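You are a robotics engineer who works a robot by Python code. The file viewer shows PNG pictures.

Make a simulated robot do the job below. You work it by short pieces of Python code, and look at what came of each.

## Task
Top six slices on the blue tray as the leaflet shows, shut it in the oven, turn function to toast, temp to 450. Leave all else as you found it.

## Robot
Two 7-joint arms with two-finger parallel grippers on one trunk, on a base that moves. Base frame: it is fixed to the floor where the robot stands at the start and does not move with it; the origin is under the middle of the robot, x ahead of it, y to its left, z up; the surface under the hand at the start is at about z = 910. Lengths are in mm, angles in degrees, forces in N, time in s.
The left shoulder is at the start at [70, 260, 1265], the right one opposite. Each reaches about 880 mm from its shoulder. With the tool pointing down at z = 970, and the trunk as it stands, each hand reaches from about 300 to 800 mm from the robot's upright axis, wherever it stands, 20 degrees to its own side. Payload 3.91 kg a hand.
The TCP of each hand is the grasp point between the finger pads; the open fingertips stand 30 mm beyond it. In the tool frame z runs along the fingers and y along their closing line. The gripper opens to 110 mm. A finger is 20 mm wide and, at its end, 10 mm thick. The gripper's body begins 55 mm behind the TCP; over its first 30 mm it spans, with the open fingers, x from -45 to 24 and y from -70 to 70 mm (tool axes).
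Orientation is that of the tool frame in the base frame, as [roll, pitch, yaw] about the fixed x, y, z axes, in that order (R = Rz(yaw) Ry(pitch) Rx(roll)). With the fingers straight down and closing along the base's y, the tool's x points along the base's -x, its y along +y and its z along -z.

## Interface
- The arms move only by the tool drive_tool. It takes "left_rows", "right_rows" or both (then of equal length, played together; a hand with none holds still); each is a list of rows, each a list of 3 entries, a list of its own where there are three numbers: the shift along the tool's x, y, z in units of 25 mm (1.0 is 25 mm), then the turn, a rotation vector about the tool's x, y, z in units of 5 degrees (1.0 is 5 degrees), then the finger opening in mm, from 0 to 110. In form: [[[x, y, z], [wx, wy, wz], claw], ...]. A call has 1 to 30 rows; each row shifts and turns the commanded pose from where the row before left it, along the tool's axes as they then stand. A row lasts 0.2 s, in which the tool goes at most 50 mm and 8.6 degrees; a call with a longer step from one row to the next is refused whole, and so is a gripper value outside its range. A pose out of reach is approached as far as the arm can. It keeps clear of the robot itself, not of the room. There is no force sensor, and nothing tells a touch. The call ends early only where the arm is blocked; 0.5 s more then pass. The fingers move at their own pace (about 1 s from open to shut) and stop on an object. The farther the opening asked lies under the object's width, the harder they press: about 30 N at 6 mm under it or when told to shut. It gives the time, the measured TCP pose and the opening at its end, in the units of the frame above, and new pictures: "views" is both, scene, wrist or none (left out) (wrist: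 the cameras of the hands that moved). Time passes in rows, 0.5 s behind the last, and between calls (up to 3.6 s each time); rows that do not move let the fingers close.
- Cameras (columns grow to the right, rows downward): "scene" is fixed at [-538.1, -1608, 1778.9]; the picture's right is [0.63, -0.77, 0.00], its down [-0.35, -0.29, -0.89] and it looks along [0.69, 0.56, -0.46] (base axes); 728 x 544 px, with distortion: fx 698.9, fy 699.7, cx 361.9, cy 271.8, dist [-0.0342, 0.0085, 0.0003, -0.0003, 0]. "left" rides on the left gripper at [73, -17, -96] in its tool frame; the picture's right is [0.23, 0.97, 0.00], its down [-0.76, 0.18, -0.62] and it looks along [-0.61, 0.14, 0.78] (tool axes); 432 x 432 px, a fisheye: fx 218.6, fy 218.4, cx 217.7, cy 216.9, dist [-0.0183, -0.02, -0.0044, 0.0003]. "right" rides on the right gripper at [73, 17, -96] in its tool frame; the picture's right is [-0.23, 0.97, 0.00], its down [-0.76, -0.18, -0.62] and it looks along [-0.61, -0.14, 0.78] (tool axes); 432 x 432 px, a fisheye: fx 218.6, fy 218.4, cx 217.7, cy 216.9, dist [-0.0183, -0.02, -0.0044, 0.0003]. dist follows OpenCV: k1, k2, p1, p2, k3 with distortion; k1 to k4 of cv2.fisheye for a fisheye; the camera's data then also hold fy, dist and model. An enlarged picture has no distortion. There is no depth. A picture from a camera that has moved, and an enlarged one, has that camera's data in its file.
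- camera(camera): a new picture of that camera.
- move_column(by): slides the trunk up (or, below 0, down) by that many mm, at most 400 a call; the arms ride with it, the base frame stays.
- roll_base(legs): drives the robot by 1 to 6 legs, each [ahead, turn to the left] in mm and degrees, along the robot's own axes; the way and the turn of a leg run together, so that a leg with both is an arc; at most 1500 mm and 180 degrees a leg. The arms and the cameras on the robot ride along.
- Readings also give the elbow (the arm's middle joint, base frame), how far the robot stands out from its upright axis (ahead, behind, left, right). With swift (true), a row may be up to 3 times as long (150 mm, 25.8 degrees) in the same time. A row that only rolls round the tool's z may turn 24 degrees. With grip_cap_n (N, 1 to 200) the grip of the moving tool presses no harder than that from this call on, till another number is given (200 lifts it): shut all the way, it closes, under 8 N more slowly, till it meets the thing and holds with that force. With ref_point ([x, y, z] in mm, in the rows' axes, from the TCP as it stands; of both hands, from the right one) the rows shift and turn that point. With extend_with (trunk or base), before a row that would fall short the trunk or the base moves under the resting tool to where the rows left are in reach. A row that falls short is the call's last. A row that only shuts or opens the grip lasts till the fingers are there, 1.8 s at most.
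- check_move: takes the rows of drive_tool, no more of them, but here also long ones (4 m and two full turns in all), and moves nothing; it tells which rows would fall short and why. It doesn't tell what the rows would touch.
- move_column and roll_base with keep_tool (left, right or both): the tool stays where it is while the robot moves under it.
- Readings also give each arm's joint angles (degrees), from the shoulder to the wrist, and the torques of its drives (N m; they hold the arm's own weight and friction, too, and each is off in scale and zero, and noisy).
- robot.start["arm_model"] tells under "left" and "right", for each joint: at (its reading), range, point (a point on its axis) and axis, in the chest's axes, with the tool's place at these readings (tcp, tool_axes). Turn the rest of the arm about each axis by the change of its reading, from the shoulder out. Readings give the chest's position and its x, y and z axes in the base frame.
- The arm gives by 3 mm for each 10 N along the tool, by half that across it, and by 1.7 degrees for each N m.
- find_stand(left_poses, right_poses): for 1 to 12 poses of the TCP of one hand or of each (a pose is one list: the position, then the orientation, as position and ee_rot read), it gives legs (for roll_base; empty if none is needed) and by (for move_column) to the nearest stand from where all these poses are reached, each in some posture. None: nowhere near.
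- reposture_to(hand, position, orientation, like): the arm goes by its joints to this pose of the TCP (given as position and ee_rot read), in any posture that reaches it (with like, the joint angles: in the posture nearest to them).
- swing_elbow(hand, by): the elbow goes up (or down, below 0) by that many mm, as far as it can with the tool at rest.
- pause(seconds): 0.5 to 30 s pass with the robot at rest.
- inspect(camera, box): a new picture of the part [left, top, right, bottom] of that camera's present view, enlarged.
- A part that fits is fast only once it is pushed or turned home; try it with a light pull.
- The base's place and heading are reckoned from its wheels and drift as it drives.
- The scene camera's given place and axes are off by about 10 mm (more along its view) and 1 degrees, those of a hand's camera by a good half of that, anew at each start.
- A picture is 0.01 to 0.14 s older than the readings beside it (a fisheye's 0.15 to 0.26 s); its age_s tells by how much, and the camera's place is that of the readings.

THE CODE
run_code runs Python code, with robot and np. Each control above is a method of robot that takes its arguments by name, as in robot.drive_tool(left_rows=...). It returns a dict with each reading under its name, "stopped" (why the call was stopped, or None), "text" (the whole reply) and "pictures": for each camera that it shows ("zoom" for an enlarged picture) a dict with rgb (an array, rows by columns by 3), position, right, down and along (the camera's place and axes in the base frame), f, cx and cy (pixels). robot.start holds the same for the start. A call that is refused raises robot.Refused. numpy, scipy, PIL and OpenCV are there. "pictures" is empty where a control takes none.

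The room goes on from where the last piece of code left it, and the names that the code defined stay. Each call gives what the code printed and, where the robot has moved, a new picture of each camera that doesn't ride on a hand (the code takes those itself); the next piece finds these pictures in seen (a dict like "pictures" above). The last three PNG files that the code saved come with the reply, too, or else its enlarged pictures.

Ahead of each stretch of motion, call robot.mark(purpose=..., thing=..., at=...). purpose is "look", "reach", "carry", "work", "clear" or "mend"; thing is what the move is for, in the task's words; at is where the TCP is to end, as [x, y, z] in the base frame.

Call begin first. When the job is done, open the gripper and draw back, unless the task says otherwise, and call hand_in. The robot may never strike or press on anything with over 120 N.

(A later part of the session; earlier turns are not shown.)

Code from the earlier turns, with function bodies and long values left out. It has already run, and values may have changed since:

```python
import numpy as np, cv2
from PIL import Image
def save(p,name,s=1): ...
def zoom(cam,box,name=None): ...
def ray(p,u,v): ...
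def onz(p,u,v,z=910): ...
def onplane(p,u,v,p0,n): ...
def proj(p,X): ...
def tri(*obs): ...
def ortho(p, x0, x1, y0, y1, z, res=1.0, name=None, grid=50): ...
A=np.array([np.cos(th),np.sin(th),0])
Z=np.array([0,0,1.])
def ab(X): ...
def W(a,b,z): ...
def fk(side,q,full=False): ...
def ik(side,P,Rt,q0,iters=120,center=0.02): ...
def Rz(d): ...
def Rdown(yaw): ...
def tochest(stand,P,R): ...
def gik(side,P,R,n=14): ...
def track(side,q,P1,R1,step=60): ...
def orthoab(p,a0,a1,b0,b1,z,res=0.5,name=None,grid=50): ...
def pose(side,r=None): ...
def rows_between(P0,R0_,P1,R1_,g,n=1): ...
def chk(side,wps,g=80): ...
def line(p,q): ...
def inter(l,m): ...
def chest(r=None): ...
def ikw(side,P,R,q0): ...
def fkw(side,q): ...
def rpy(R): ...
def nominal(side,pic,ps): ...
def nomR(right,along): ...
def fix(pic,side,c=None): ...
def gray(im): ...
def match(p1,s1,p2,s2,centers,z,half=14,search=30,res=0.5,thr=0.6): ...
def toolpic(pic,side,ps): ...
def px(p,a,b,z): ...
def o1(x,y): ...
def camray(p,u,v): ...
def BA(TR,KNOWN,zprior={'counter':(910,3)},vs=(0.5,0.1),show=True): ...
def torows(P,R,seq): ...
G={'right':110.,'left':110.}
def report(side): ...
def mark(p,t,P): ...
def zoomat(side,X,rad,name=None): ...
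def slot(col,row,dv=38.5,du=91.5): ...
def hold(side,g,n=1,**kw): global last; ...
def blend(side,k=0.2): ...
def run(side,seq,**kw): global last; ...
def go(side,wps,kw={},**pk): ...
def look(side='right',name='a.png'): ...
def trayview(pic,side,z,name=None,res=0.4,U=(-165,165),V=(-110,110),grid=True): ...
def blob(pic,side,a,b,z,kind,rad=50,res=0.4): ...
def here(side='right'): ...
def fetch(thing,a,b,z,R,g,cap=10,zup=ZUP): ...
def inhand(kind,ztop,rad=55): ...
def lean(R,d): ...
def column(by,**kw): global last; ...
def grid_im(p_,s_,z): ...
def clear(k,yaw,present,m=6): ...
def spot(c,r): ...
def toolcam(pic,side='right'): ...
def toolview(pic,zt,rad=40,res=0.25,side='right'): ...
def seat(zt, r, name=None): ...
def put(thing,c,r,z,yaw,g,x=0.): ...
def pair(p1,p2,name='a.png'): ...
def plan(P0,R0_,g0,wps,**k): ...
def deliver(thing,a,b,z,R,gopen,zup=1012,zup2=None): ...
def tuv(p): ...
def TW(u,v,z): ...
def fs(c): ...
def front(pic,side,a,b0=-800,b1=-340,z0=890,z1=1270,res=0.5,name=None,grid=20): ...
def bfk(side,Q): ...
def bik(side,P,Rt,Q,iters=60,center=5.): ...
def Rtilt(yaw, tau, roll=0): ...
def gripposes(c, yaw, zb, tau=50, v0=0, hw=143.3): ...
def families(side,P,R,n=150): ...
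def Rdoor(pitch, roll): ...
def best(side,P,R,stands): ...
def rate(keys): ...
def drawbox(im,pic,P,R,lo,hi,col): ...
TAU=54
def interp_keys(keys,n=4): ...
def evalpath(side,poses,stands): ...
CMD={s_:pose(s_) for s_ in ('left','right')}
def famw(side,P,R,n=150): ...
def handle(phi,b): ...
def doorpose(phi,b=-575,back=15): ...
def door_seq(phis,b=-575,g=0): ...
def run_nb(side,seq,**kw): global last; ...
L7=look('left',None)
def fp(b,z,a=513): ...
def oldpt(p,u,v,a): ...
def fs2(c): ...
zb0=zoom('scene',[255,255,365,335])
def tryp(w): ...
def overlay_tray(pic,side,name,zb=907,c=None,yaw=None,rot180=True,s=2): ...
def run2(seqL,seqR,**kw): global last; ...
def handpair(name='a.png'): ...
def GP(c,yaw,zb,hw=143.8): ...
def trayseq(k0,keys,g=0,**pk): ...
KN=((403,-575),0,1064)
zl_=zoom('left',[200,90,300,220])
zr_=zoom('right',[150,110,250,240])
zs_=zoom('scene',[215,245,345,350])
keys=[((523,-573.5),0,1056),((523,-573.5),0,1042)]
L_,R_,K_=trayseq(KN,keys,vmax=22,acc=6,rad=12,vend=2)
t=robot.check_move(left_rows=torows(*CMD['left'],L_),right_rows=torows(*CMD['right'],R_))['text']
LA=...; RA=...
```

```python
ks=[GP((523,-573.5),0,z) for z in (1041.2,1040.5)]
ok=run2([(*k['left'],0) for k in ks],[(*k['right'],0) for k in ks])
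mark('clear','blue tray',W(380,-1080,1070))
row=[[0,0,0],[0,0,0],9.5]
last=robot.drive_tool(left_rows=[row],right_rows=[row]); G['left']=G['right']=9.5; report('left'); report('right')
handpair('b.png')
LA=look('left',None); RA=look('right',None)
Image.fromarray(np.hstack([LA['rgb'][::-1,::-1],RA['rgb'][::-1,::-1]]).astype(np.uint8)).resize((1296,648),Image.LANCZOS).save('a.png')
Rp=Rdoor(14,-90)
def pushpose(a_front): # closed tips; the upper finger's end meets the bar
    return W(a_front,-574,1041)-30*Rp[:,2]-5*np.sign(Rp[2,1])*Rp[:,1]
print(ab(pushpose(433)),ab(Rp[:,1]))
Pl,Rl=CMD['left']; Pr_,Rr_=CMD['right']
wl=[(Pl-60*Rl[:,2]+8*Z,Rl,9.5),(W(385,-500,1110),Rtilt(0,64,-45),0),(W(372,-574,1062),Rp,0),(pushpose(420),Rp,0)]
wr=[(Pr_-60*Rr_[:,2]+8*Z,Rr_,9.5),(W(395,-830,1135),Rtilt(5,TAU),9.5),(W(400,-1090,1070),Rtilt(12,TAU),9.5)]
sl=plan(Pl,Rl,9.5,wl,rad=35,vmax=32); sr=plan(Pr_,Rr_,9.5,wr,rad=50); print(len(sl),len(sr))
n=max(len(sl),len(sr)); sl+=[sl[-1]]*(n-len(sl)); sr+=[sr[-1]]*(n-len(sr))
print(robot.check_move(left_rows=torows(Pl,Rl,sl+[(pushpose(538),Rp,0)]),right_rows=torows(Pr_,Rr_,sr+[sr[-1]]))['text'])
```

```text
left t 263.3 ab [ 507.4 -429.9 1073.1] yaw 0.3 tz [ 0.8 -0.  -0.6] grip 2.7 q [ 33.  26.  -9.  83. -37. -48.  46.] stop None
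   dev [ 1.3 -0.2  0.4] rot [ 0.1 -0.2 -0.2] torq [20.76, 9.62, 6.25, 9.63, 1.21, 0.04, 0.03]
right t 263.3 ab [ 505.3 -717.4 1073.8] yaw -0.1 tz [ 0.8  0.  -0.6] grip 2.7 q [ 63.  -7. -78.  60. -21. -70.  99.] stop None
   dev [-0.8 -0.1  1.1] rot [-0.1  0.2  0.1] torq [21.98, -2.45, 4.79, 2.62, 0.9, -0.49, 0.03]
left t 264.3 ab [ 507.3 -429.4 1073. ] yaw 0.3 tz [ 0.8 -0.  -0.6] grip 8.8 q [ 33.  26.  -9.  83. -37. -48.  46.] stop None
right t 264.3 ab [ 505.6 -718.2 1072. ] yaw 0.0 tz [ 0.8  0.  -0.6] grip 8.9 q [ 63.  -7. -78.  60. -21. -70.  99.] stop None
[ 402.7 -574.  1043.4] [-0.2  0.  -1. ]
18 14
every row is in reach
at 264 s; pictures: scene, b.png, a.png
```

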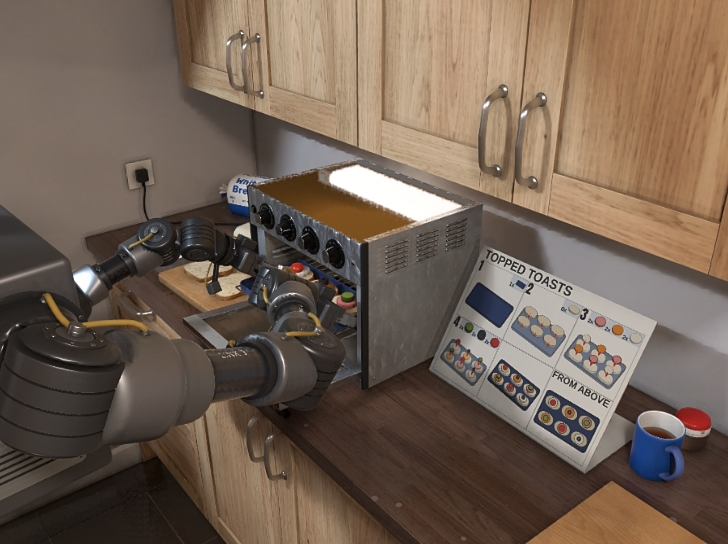

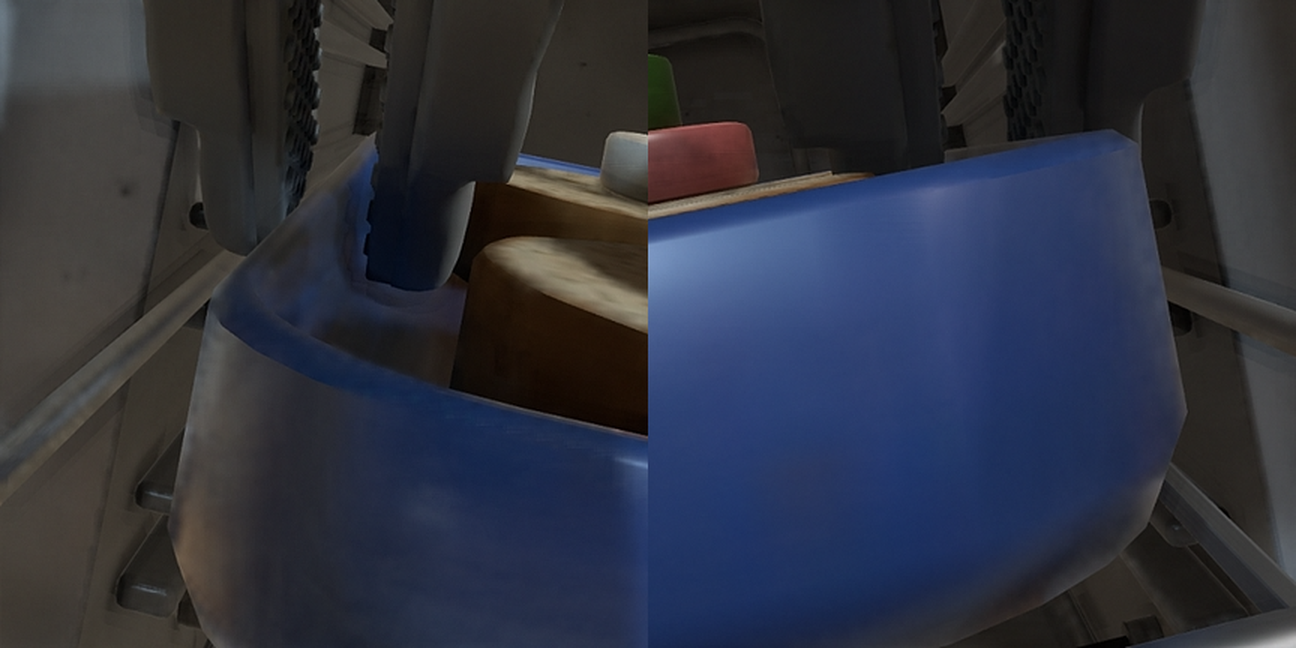

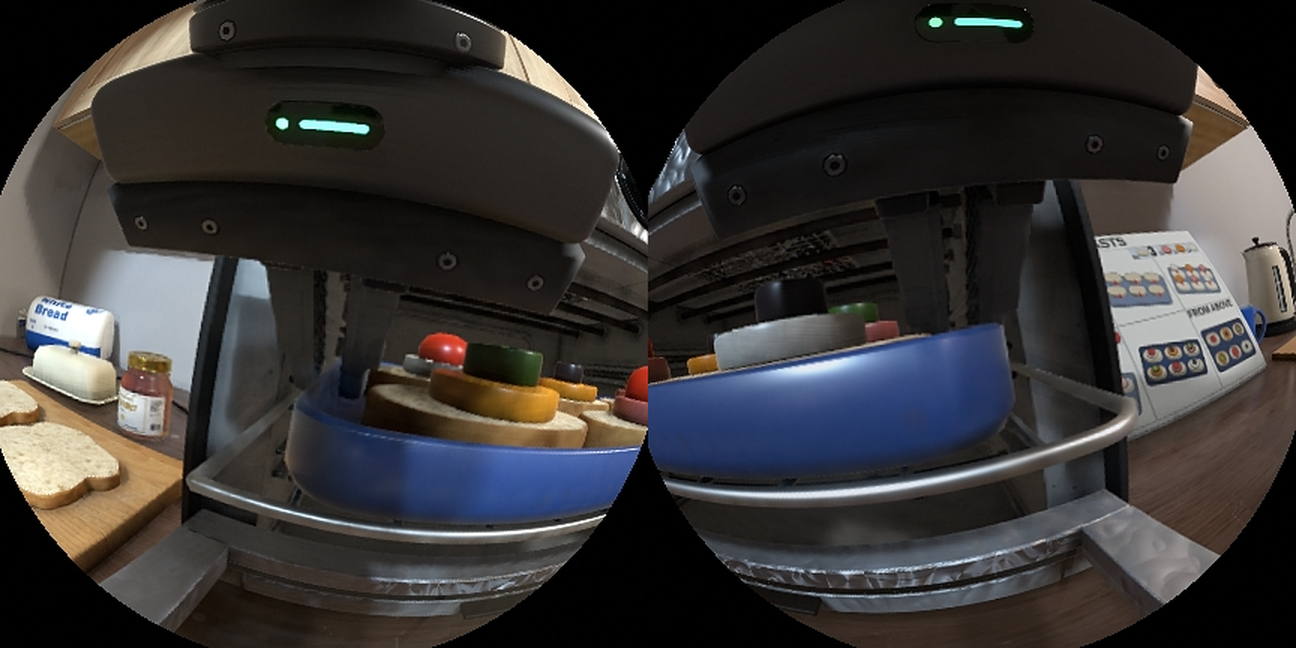

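```python
mark('clear','blue tray',sr[-1][0])
ok=run2(sl,sr)
LB=look('left','a.png'); zoom('scene',[190,190,390,370],'b.png'); zoom('left',[150,60,300,220],'c.png');
```

```text
left t 268.9 ab [ 392.2 -575.  1042.9] yaw 90.0 tz [ 1.   0.  -0.2] grip 0.0 q [  2.  -9.   6. 108.  -9. -34.  84.] stop None
   dev [ 2.5 -1.  -0.5] rot [ 0.1 -0.   0.2] torq [10.29, -3.02, -1.02, 11.71, -0.15, 0.84, -0.02]
right t 268.9 ab [  400.6 -1090.4  1070.6] yaw 12.0 tz [ 0.8  0.2 -0.6] grip 8.9 q [ 16.  35. -14. 117. -45. -58.  70.] stop None
   dev [ 0.6 -0.4  0.6] rot [-0.2 -0.1 -0. ] torq [13.45, 7.61, 5.22, 4.8, 1.18, 0.16, -0.02]
at 269 s; pictures: scene, a.png, b.png, c.png
```

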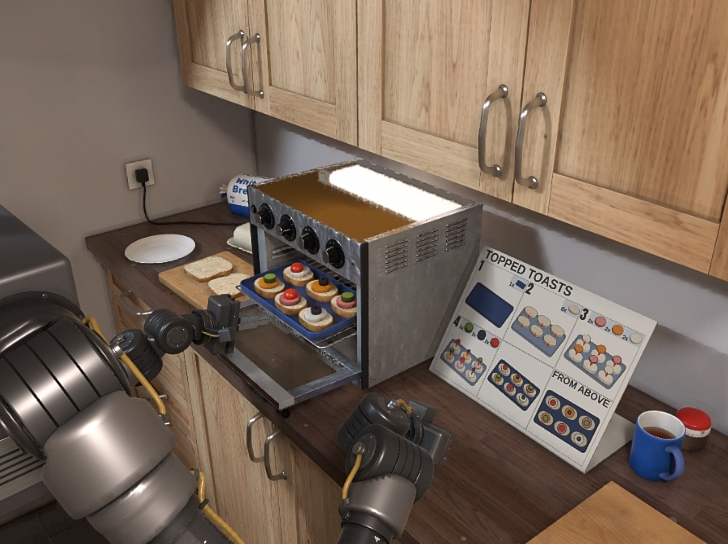

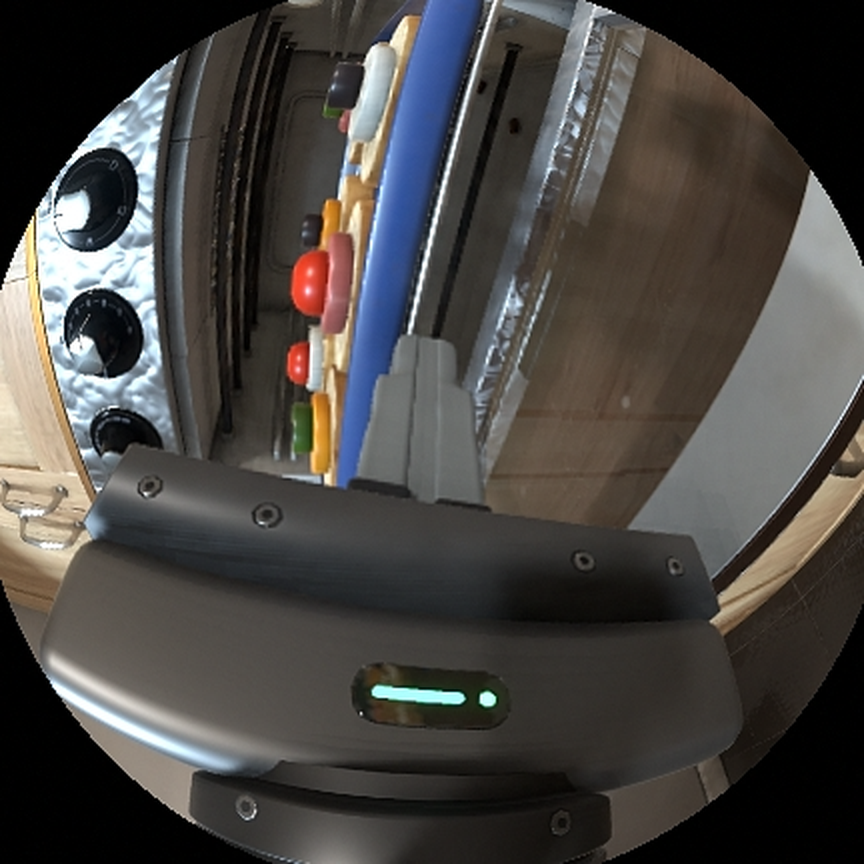

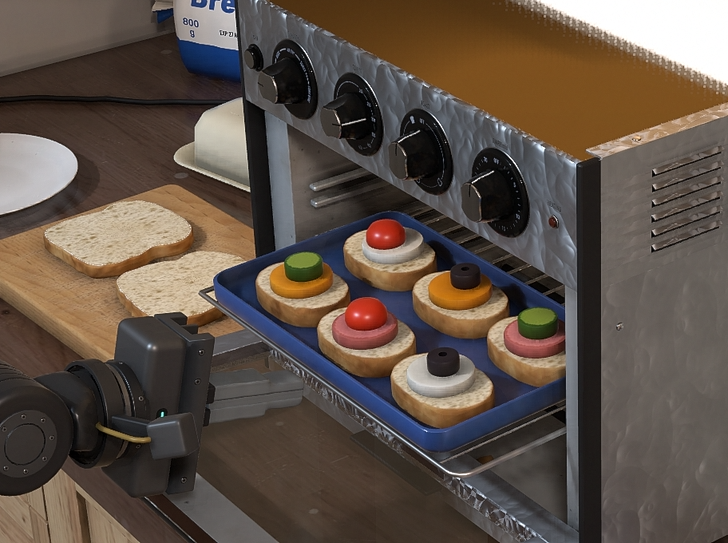

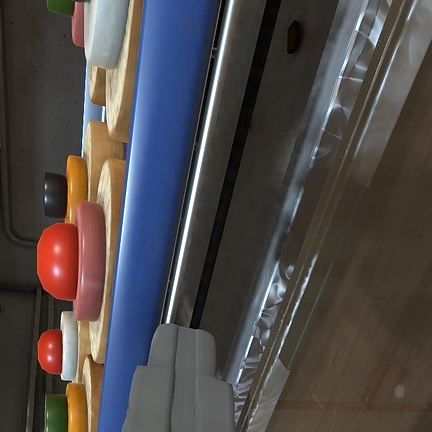

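```python
zq=zoom('left',[150,60,300,220]); f=fix(zq,'left')
print([ab(onplane(f,u,v,436*A,A)) for u,v in ((198,200),(176,300),(222,80))])
zb=ab(onplane(f,198,200,436*A,A))[2]; print(zb)
def pushpose(a_front,z=1040.): return W(a_front,-574,z)-30*Rp[:,2]+4*Rp[:,1]
P,R=CMD['left']
mark('work','oven rack with the tray',pushpose(537.5))
seq=plan(P,R,0,[(pushpose(430,zb),Rp,0)],vmax=5,vend=3)+plan(pushpose(430,zb),Rp,0,[(pushpose(532,1040.5),Rp,0)],vmax=11,acc=4,vend=3)
print(len(seq))
if abs(zb-1040)<4:
    ok=run_nb('left',seq)
    look('left','a.png'); zoom('scene',[255,255,365,335],'b.png'); save(zb0,'c.png')
```

```text
[array([ 436. , -618.6, 1035.2]), array([ 436. , -586.6, 1035.7]), array([ 436. , -647.4, 1035.3])]
1035.1583482844771
15
at 269 s; pictures: 367_zoom.png
```

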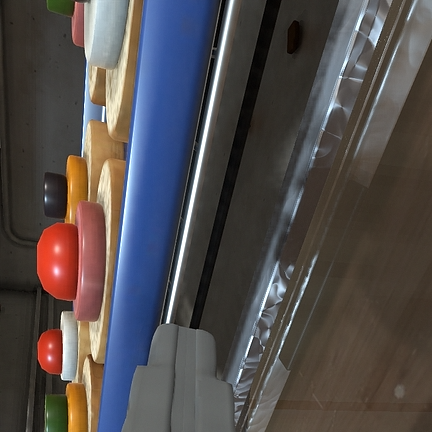

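```python
zs=zoom('scene',[235,275,345,355],'a.png')
front(zs,'scene',436,b0=-760,b1=-390,z0=990,z1=1100,res=0.35,name='b.png',grid=10)
front(zq,'left',436,b0=-760,b1=-390,z0=990,z1=1100,res=0.35,name='c.png',grid=10)
print(ab(f['position']))
```

```text
[ 297.6 -648.2 1075.4]
at 269 s; pictures: a.png, b.png, c.png
```

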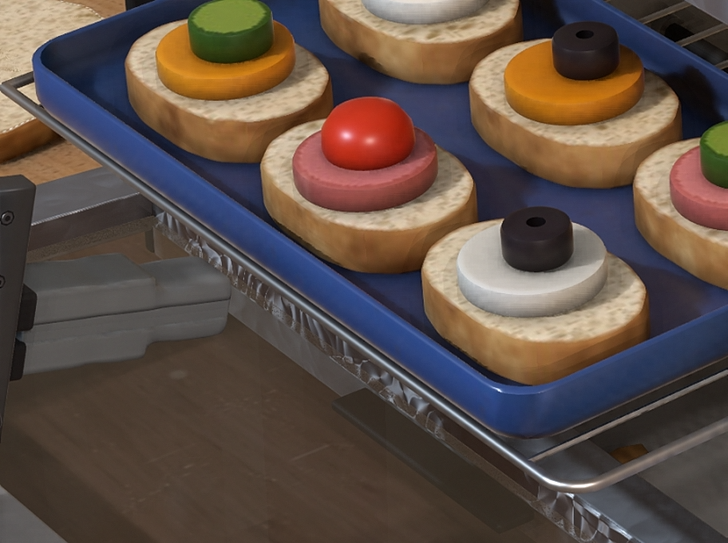

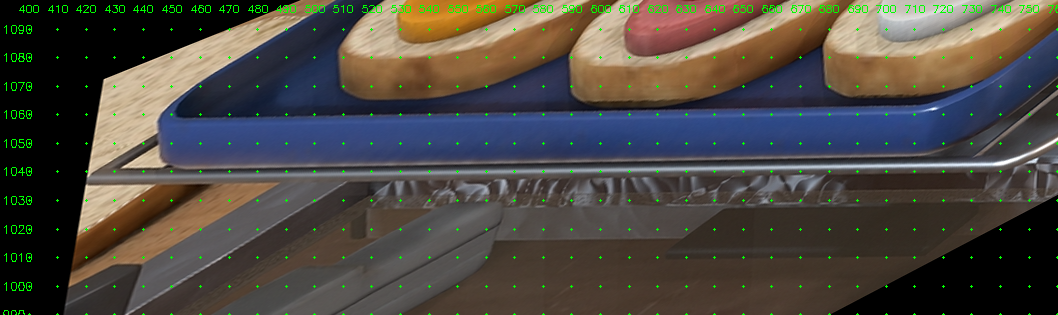

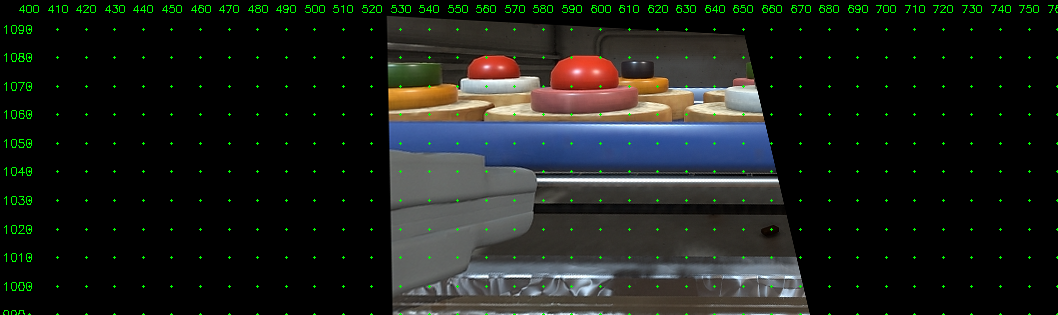

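```python
def pushpose(a_front,z): return W(a_front,-574,z)-30*Rp[:,2]+2*Rp[:,1]
P,R=CMD['left']
mark('work','oven rack with the tray',pushpose(537.5,1041))
aa=[424,429,433,438,445,454,464,475,486,497,507,516,523,528,531,532]
seq=[(pushpose(a,float(np.interp(a,[433,500,532],[1036.5,1040,1041]))),Rp,0) for a in aa]
ok=run_nb('left',seq)
look('left','a.png'); zoom('scene',[255,255,365,335],'b.png'); save(zb0,'c.png')
```

```text
left t 272.4 ab [ 501.7 -574.3 1046.4] yaw 90.0 tz [ 1.   0.  -0.2] grip 0.0 q [ 18.  -8.   7.  87.  -6. -29.  81.] stop None
dev [-0.7 -0.3  0.1] torq [16.44, -2.93, -1.23, 10.01, -0.15, 0.73, -0.09]
at 272 s; pictures: scene, a.png, b.png, c.png
```

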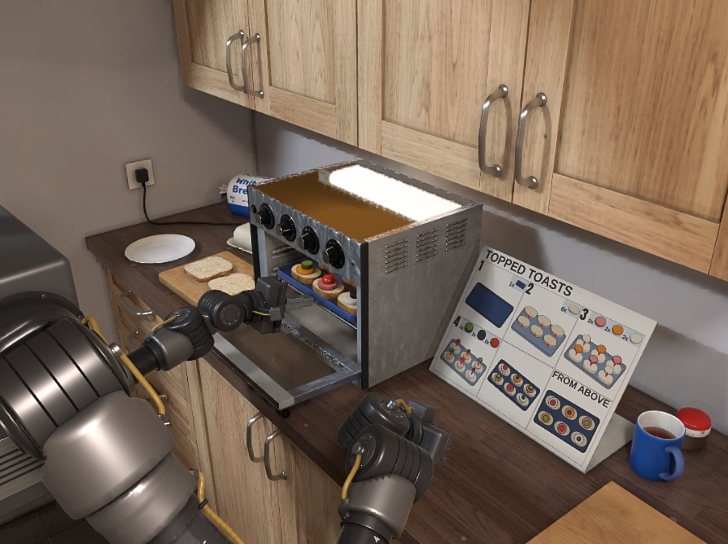

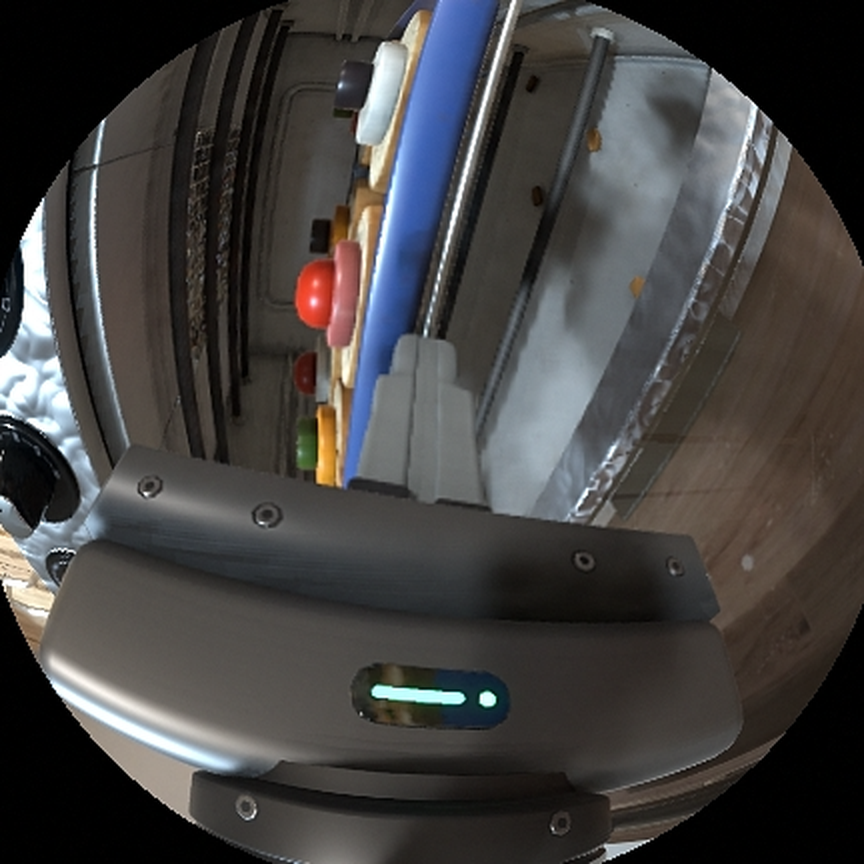

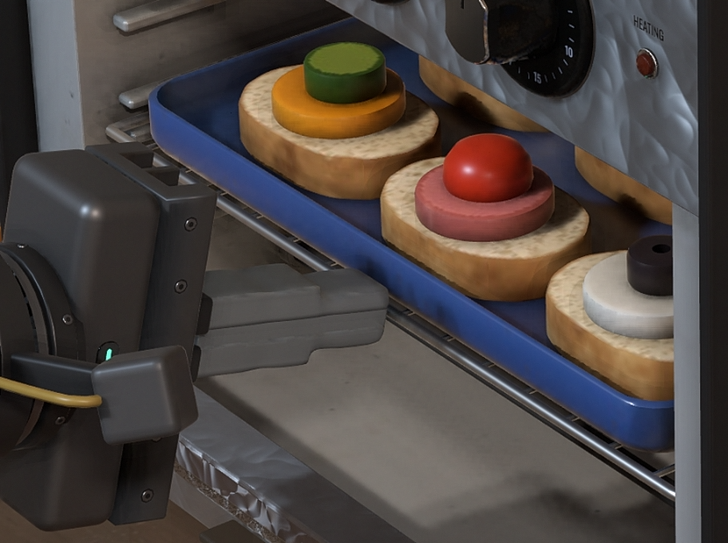

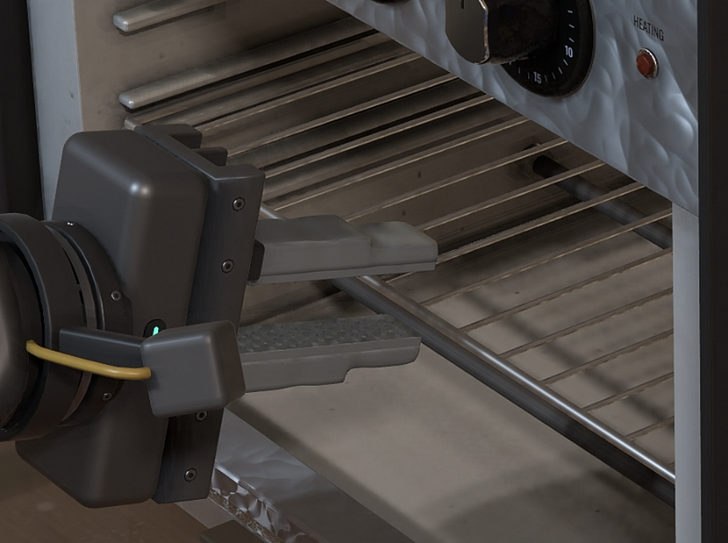

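```python
Rh=Rdoor(2,-90)
P1=pushpose(539,1041)
w=[(W(400,-574,1062),Rp,0),(W(255,-575,1055),Rdoor(8,-90),24),(W(255,-575,940),Rh,24),(W(285,-575,934),Rh,24)]
seq2=plan(P1,Rp,0,w,rad=40,vend=3)
seq=[(pushpose(a,1041),Rp,0) for a in (534,537,539)]
t=robot.check_move(left_rows=torows(*CMD['left'],(seq+seq2)[:30]))['text']; print(len(seq2),t)
ok=run_nb('left',seq)
zoom('scene',[255,255,365,335],'b.png')
if 'every' in t and ok:
    mark('reach','oven door handle',W(322,-575,932))
    ok=run('left',seq2)
LC=look('left','a.png'); zoom('scene',[170,215,390,420],'c.png');
```

```text
13 every row is in reach
left t 273.3 ab [ 509.2 -574.8 1047.4] yaw 90.0 tz [ 1.   0.  -0.2] grip 0.0 q [ 19.  -8.   7.  85.  -5. -29.  81.] stop None
dev [-0.2 -0.8  1.1] torq [17.19, -3.35, -1.36, 10.48, -0.19, 0.77, -0.07]
left t 276.2 ab [ 285.2 -577.7  934.1] yaw 90.1 tz [ 1.  0. -0.] grip 23.9 q [-15.  -6.   7.  96. -12.   6.  84.] stop None
at 276 s; pictures: scene, b.png, a.png, c.png
```

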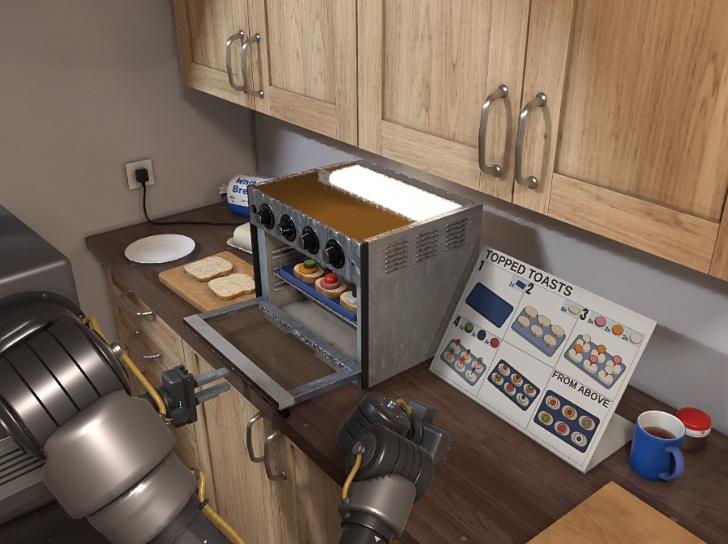

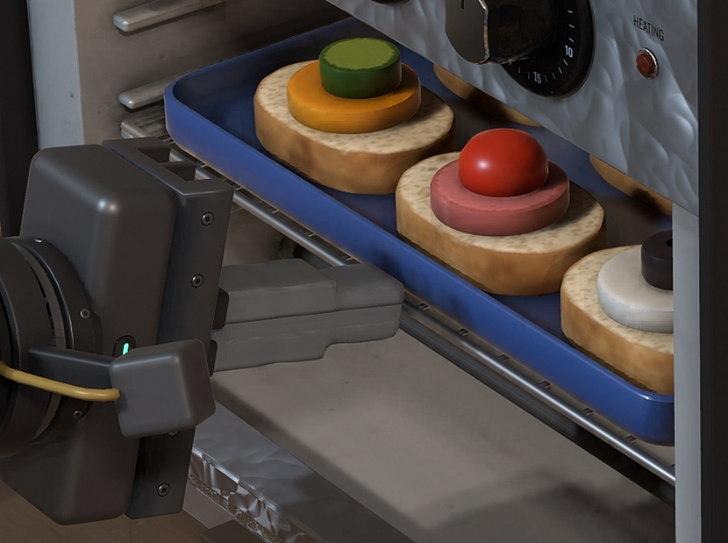

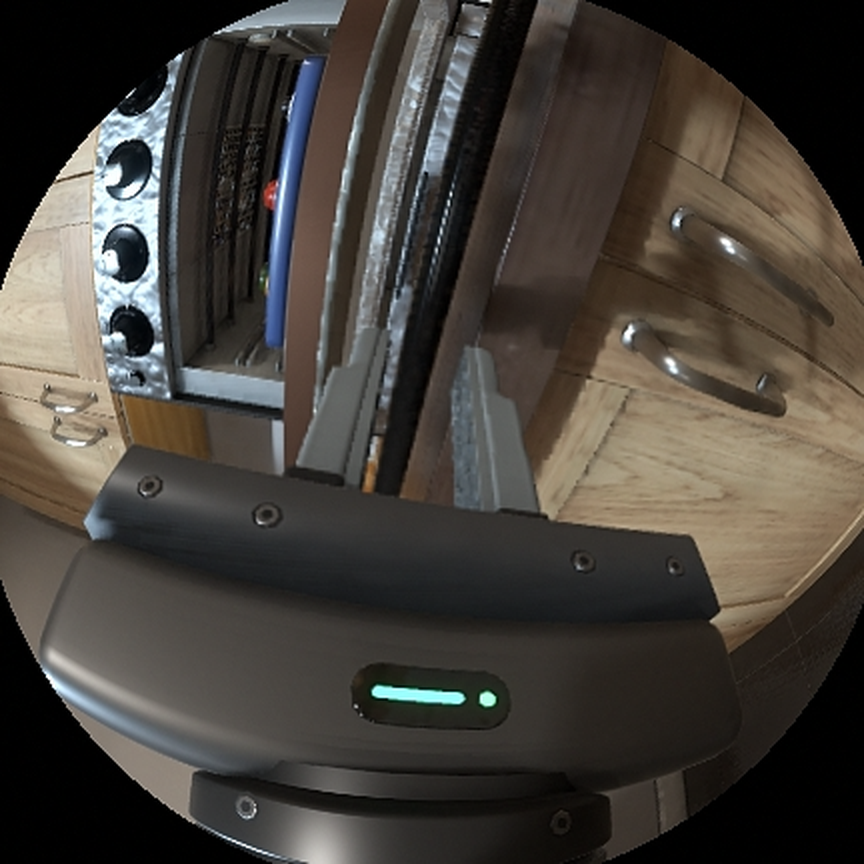

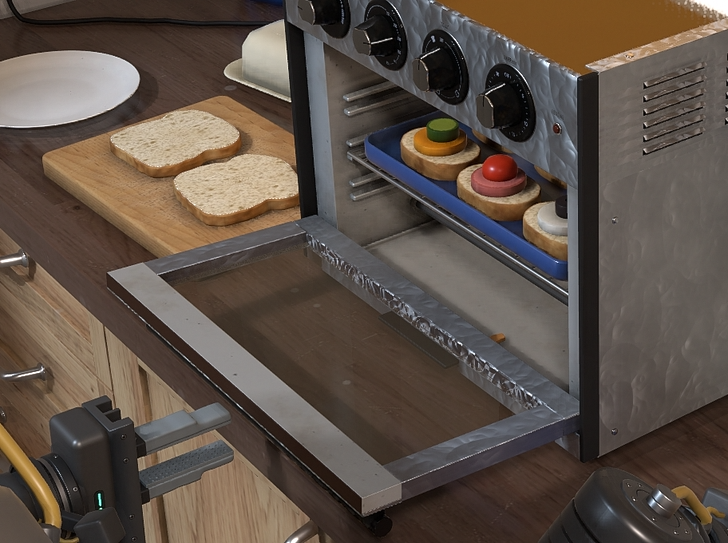

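```python
zq=zoom('left',[170,60,300,190]); print(ab(fix(zq,'left')['position']))
front(zq,'left',342,b0=-690,b1=-570,z0=880,z1=990,res=0.15,name='a.png',grid=10)
front(L7,'left',342,b0=-690,b1=-570,z0=880,z1=990,res=0.15,name='b.png',grid=10)
zs=zoom('scene',[255,385,315,430],'c.png')
```

```text
[ 186.5 -650.8  947.7]
at 276 s; pictures: a.png, b.png, c.png
```

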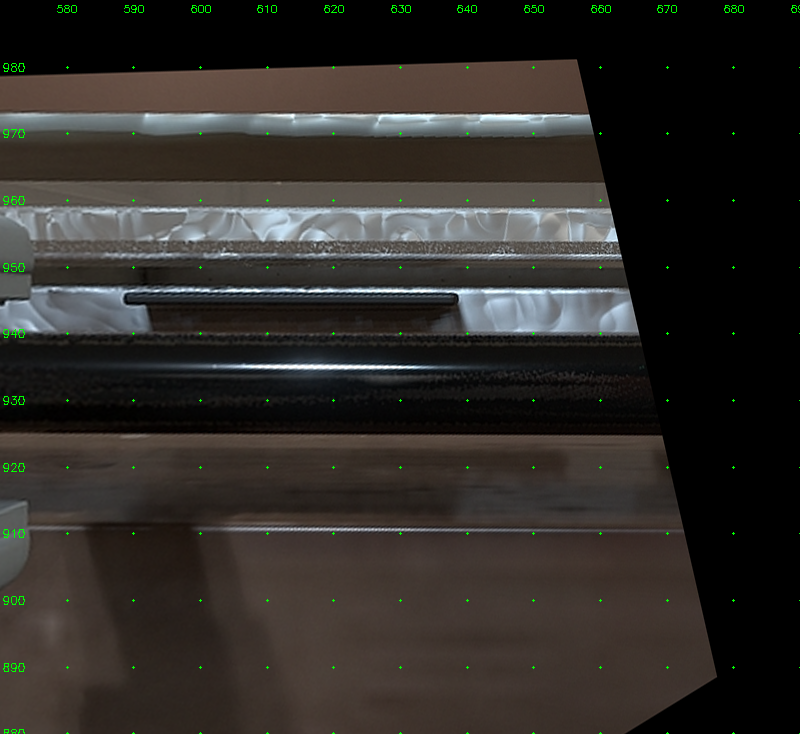

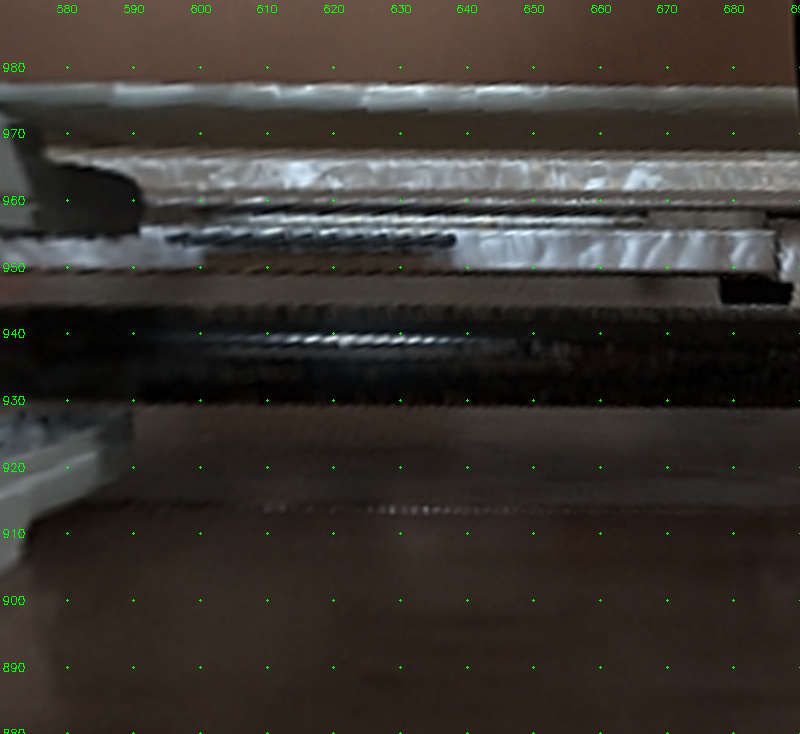

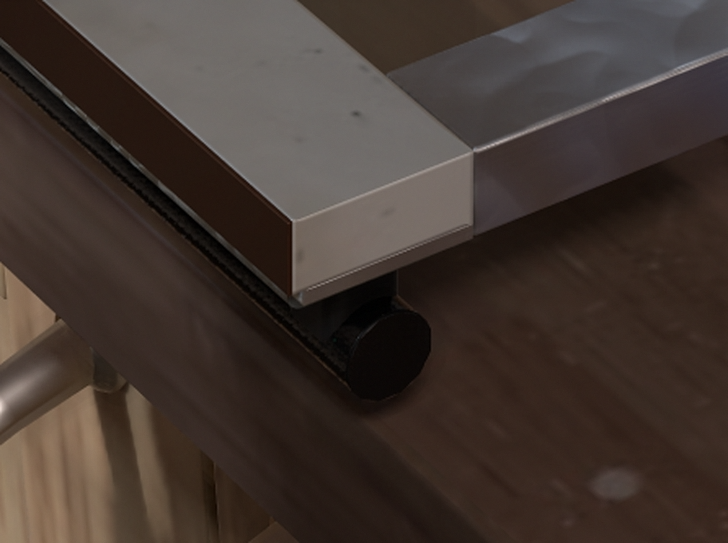

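```python
pts=np.array([[478,1126.3],[392.6,1080.8],[341,940.6]])
Am=2*(pts[1:]-pts[0]); Hc=np.linalg.solve(Am,(pts[1:]**2).sum(1)-(pts[0]**2).sum()); rad_=np.linalg.norm(pts[0]-Hc); print(Hc,rad_)
ang=lambda p: np.degrees(np.arctan2(-(p[0]-Hc[0]),p[1]-Hc[1]))
a0,a1=ang(pts[0]),ang([341.8,932.5]); print(a0,a1)
def closepose(s):   # s: 0 open .. 1 shut
    an=np.radians(a1+(a0-a1)*s); R=Rdoor(2+16*min(s,1),-90)
    return W(Hc[0]-rad_*np.sin(an),-575,Hc[1]+rad_*np.cos(an))-19*R[:,2],R
ss=[.015,.05,.11,.18,.26,.34,.42,.5,.58,.66,.74,.81,.87,.92,.955,.98,.995,1.006]
print(ab(closepose(0)[0]),ab(closepose(1.006)[0]))
t=chk('left',[closepose(s) for s in (0,.2,.4,.6,.8,1.006)])['text']; print(t)
if 'every' in t:
    P,R=closepose(0)
    ok=go('left',[(P+0.7*Z,R,24)],vmax=12,vend=3)
    hold('left',0,grip_cap_n=20)
    look('left','b.png')
    if ok and 13<last['left_grip_width']<18:
        mark('work','oven door',closepose(1)[0])
        ok=run_nb('left',[(*closepose(s),0) for s in ss])
        look('left','a.png'); zoom('scene',[220,190,390,400],'c.png')
```

```text
[513.5 956.7] 173.29305751237845
11.836008207538741 98.01775962069246
[ 323.  -575.   933.2] [ 461.5 -575.  1132.5]
every row is in reach
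left t 277.4 ab [ 317.6 -574.   931.8] yaw 90.0 tz [ 1. -0. -0.] grip 24.3 q [-10.  -6.   7.  92. -12.   5.  84.] stop None
!!! off by 5.9
time: 277.4
left_position: [186.9, -628.8, 931.8]
left_ee_rot: [-92.2, -0.2, -102.4]
left_grip_width: 24.3
left_joint angles: [-9.7, -6.2, 6.9, 91.8, -11.6, 5.1, 83.6]
left_joint torques: [10.05, -1.48, -0.35, 13.51, -0.03, 1.24, 0.03]
left_elbow: [-293.7, -564.4, 1019.9]
right_position: [155.5, -1149.5, 1071.5]
right_ee_rot: [179.8, 54.2, 179.6]
right_grip_width: 8.9
right_joint angles: [16.0, 34.6, -14.0, 117.2, -44.9, -57.6, 70.2]
right_joint torques: [12.52, 7.68, 5.22, 5.44, 1.0, 0.22, 0.05]
right_elbow: [-250.8, -1273.9, 1098.0]
left joints allow a turn about the tool's z of: [290.0, -30.0]
trunk travel left (down, up): [-903.0, 37.0]
robot x, y, heading: [-362.2, -778.2, -8.8]
stands out: [602.0, 284.0, 323.0, 548.0]
chest position: [-367.5, -778.5, 1393.3]
chest axes: [[0.989, -0.1482, 0.0017], [0.1482, 0.989, 0.0], [-0.0017, 0.0002, 1.0]]
left t 278.2 ab [ 323.7 -575.1  933.4] yaw 89.8 tz [ 1. -0. -0.] grip 15.7 q [ -9.  -6.   7.  91. -12.   6.  83.] stop None
at 278 s; pictures: scene, b.png
```

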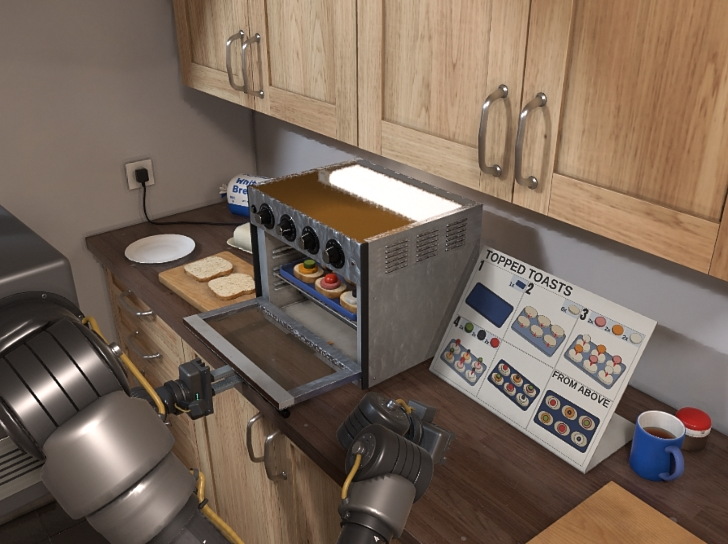

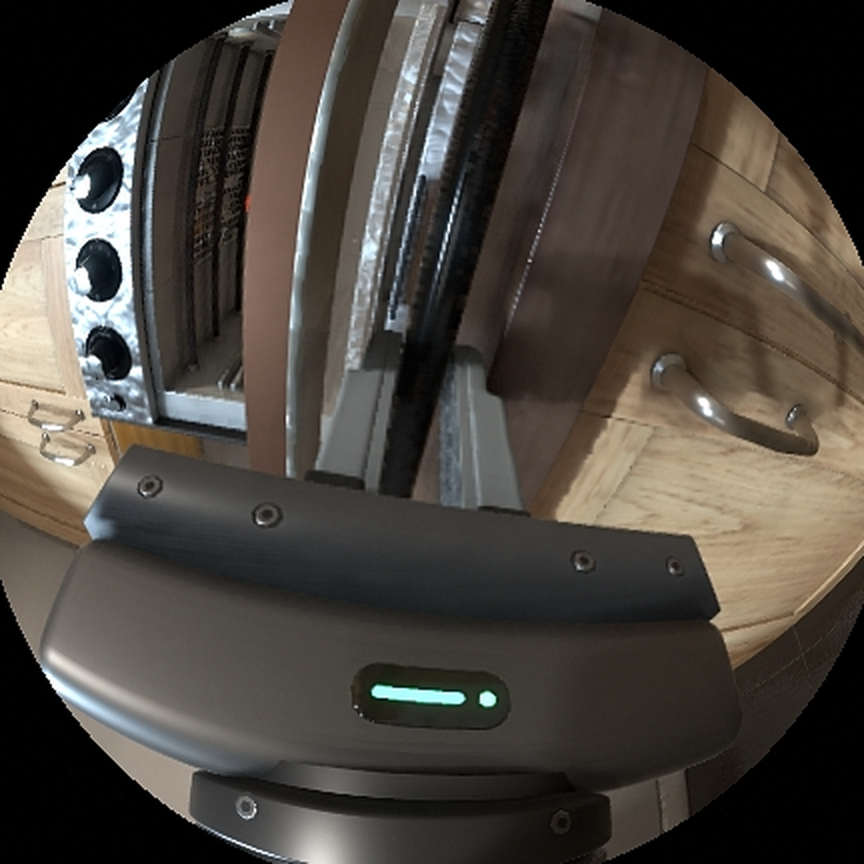

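```python
P,R=closepose(0); CMD['left']=(P+0.7*Z,R)
mark('work','oven door',closepose(1)[0])
ok=run_nb('left',[(*closepose(s),0) for s in ss])
look('left','a.png'); zoom('scene',[220,190,390,400],'c.png');
```

```text
left t 282.1 ab [ 459.5 -575.  1133.6] yaw 90.0 tz [ 1.   0.  -0.3] grip 15.6 q [ 18.  -9.   5. 107.  -4. -52.  81.] stop None
dev [-2.  -0.   1.1] torq [16.56, -3.04, -1.27, 9.39, -0.1, 0.95, -0.1]
at 282 s; pictures: scene, a.png, c.png
```

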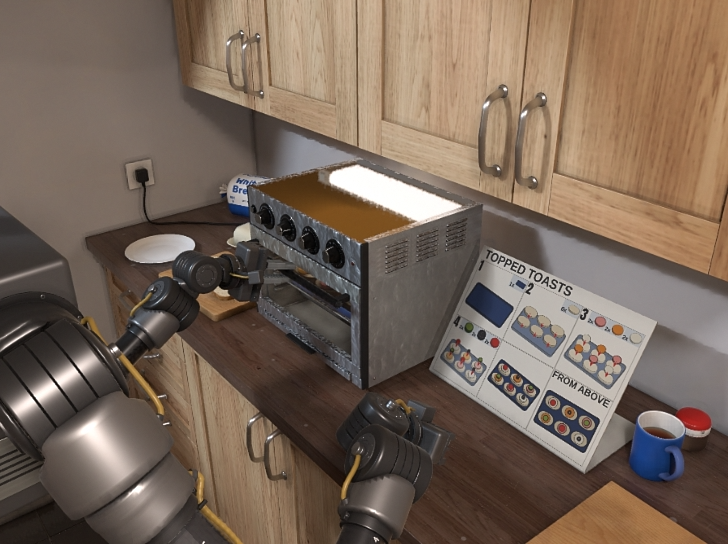

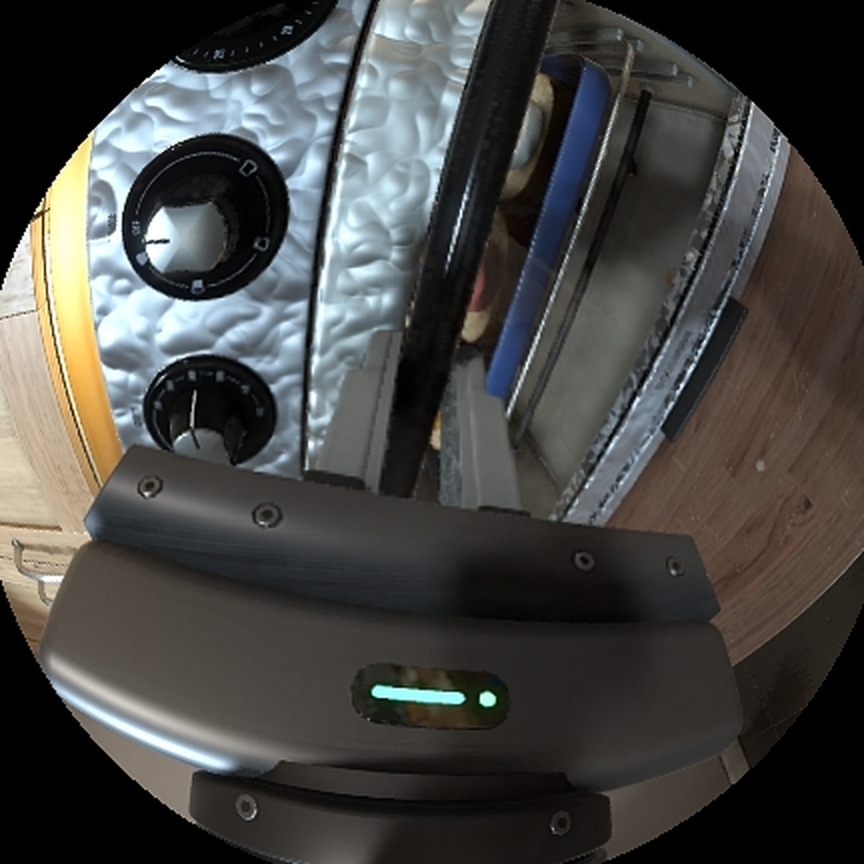

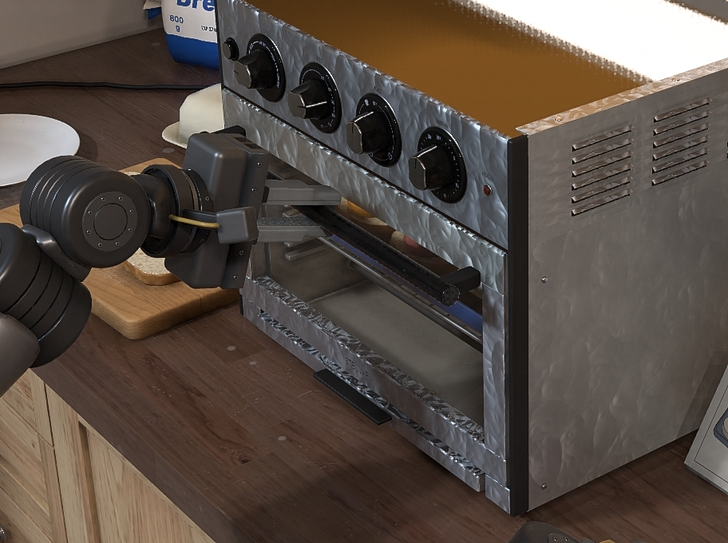

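```python
P,R=CMD['left']
mark('clear','oven door handle',P-45*R[:,2])
hold('left',36)
Rk=Rdoor(0,-90)
mark('reach','function knob',W(470,-452,1200.5))
w=[(P-50*R[:,2],R,36),(W(395,-470,1200.5),Rk,56)]
print(chk('left',[x[:2] for x in w]+[(W(470,-452,1200.5),Rk)])['text'])
ok=go('left',w,rad=25)
LD=look('left','a.png')
def dial(side,b,name=None,a=511,res=0.1,half=45):
    pic=fix(robot.camera(camera=side)['pictures'][side],side)
    pts=[W(a,b+38*np.cos(t),1200.5+38*np.sin(t)) for t in np.linspace(0,6.28,16)]
    uv=proj(pic,pts); lo=uv.min(0); hi=uv.max(0); c=(lo+hi)/2; h=max((hi-lo).max()/2,12)
    z=zoom(side,[int(max(0,c[0]-h)),int(max(0,c[1]-h)),int(c[0]+h),int(c[1]+h)])
    return z,front(z,side,a,b0=b-half,b1=b+half,z0=1200.5-half,z1=1200.5+half,res=res,name=name,grid=0)
ZF_,im1=dial('left',-452,'b.png'); ZT_,im2=dial('left',-534,'c.png'); print(ab(fix(ZF_,'left')['position']))
```

```text
left t 282.9 ab [ 462.7 -574.  1132.2] yaw 90.0 tz [ 1.   0.  -0.3] grip 35.9 q [ 18.  -9.   5. 107.  -4. -52.  81.] stop None
every row is in reach
left t 284.7 ab [ 396.3 -468.4 1201. ] yaw 89.9 tz [ 1. -0.  0.] grip 56.0 q [ 11.   5.  18. 119. -29. -36. 109.] stop None
[ 296.5 -543.5 1210.2]
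at 285 s; pictures: scene, a.png, b.png, c.png
```

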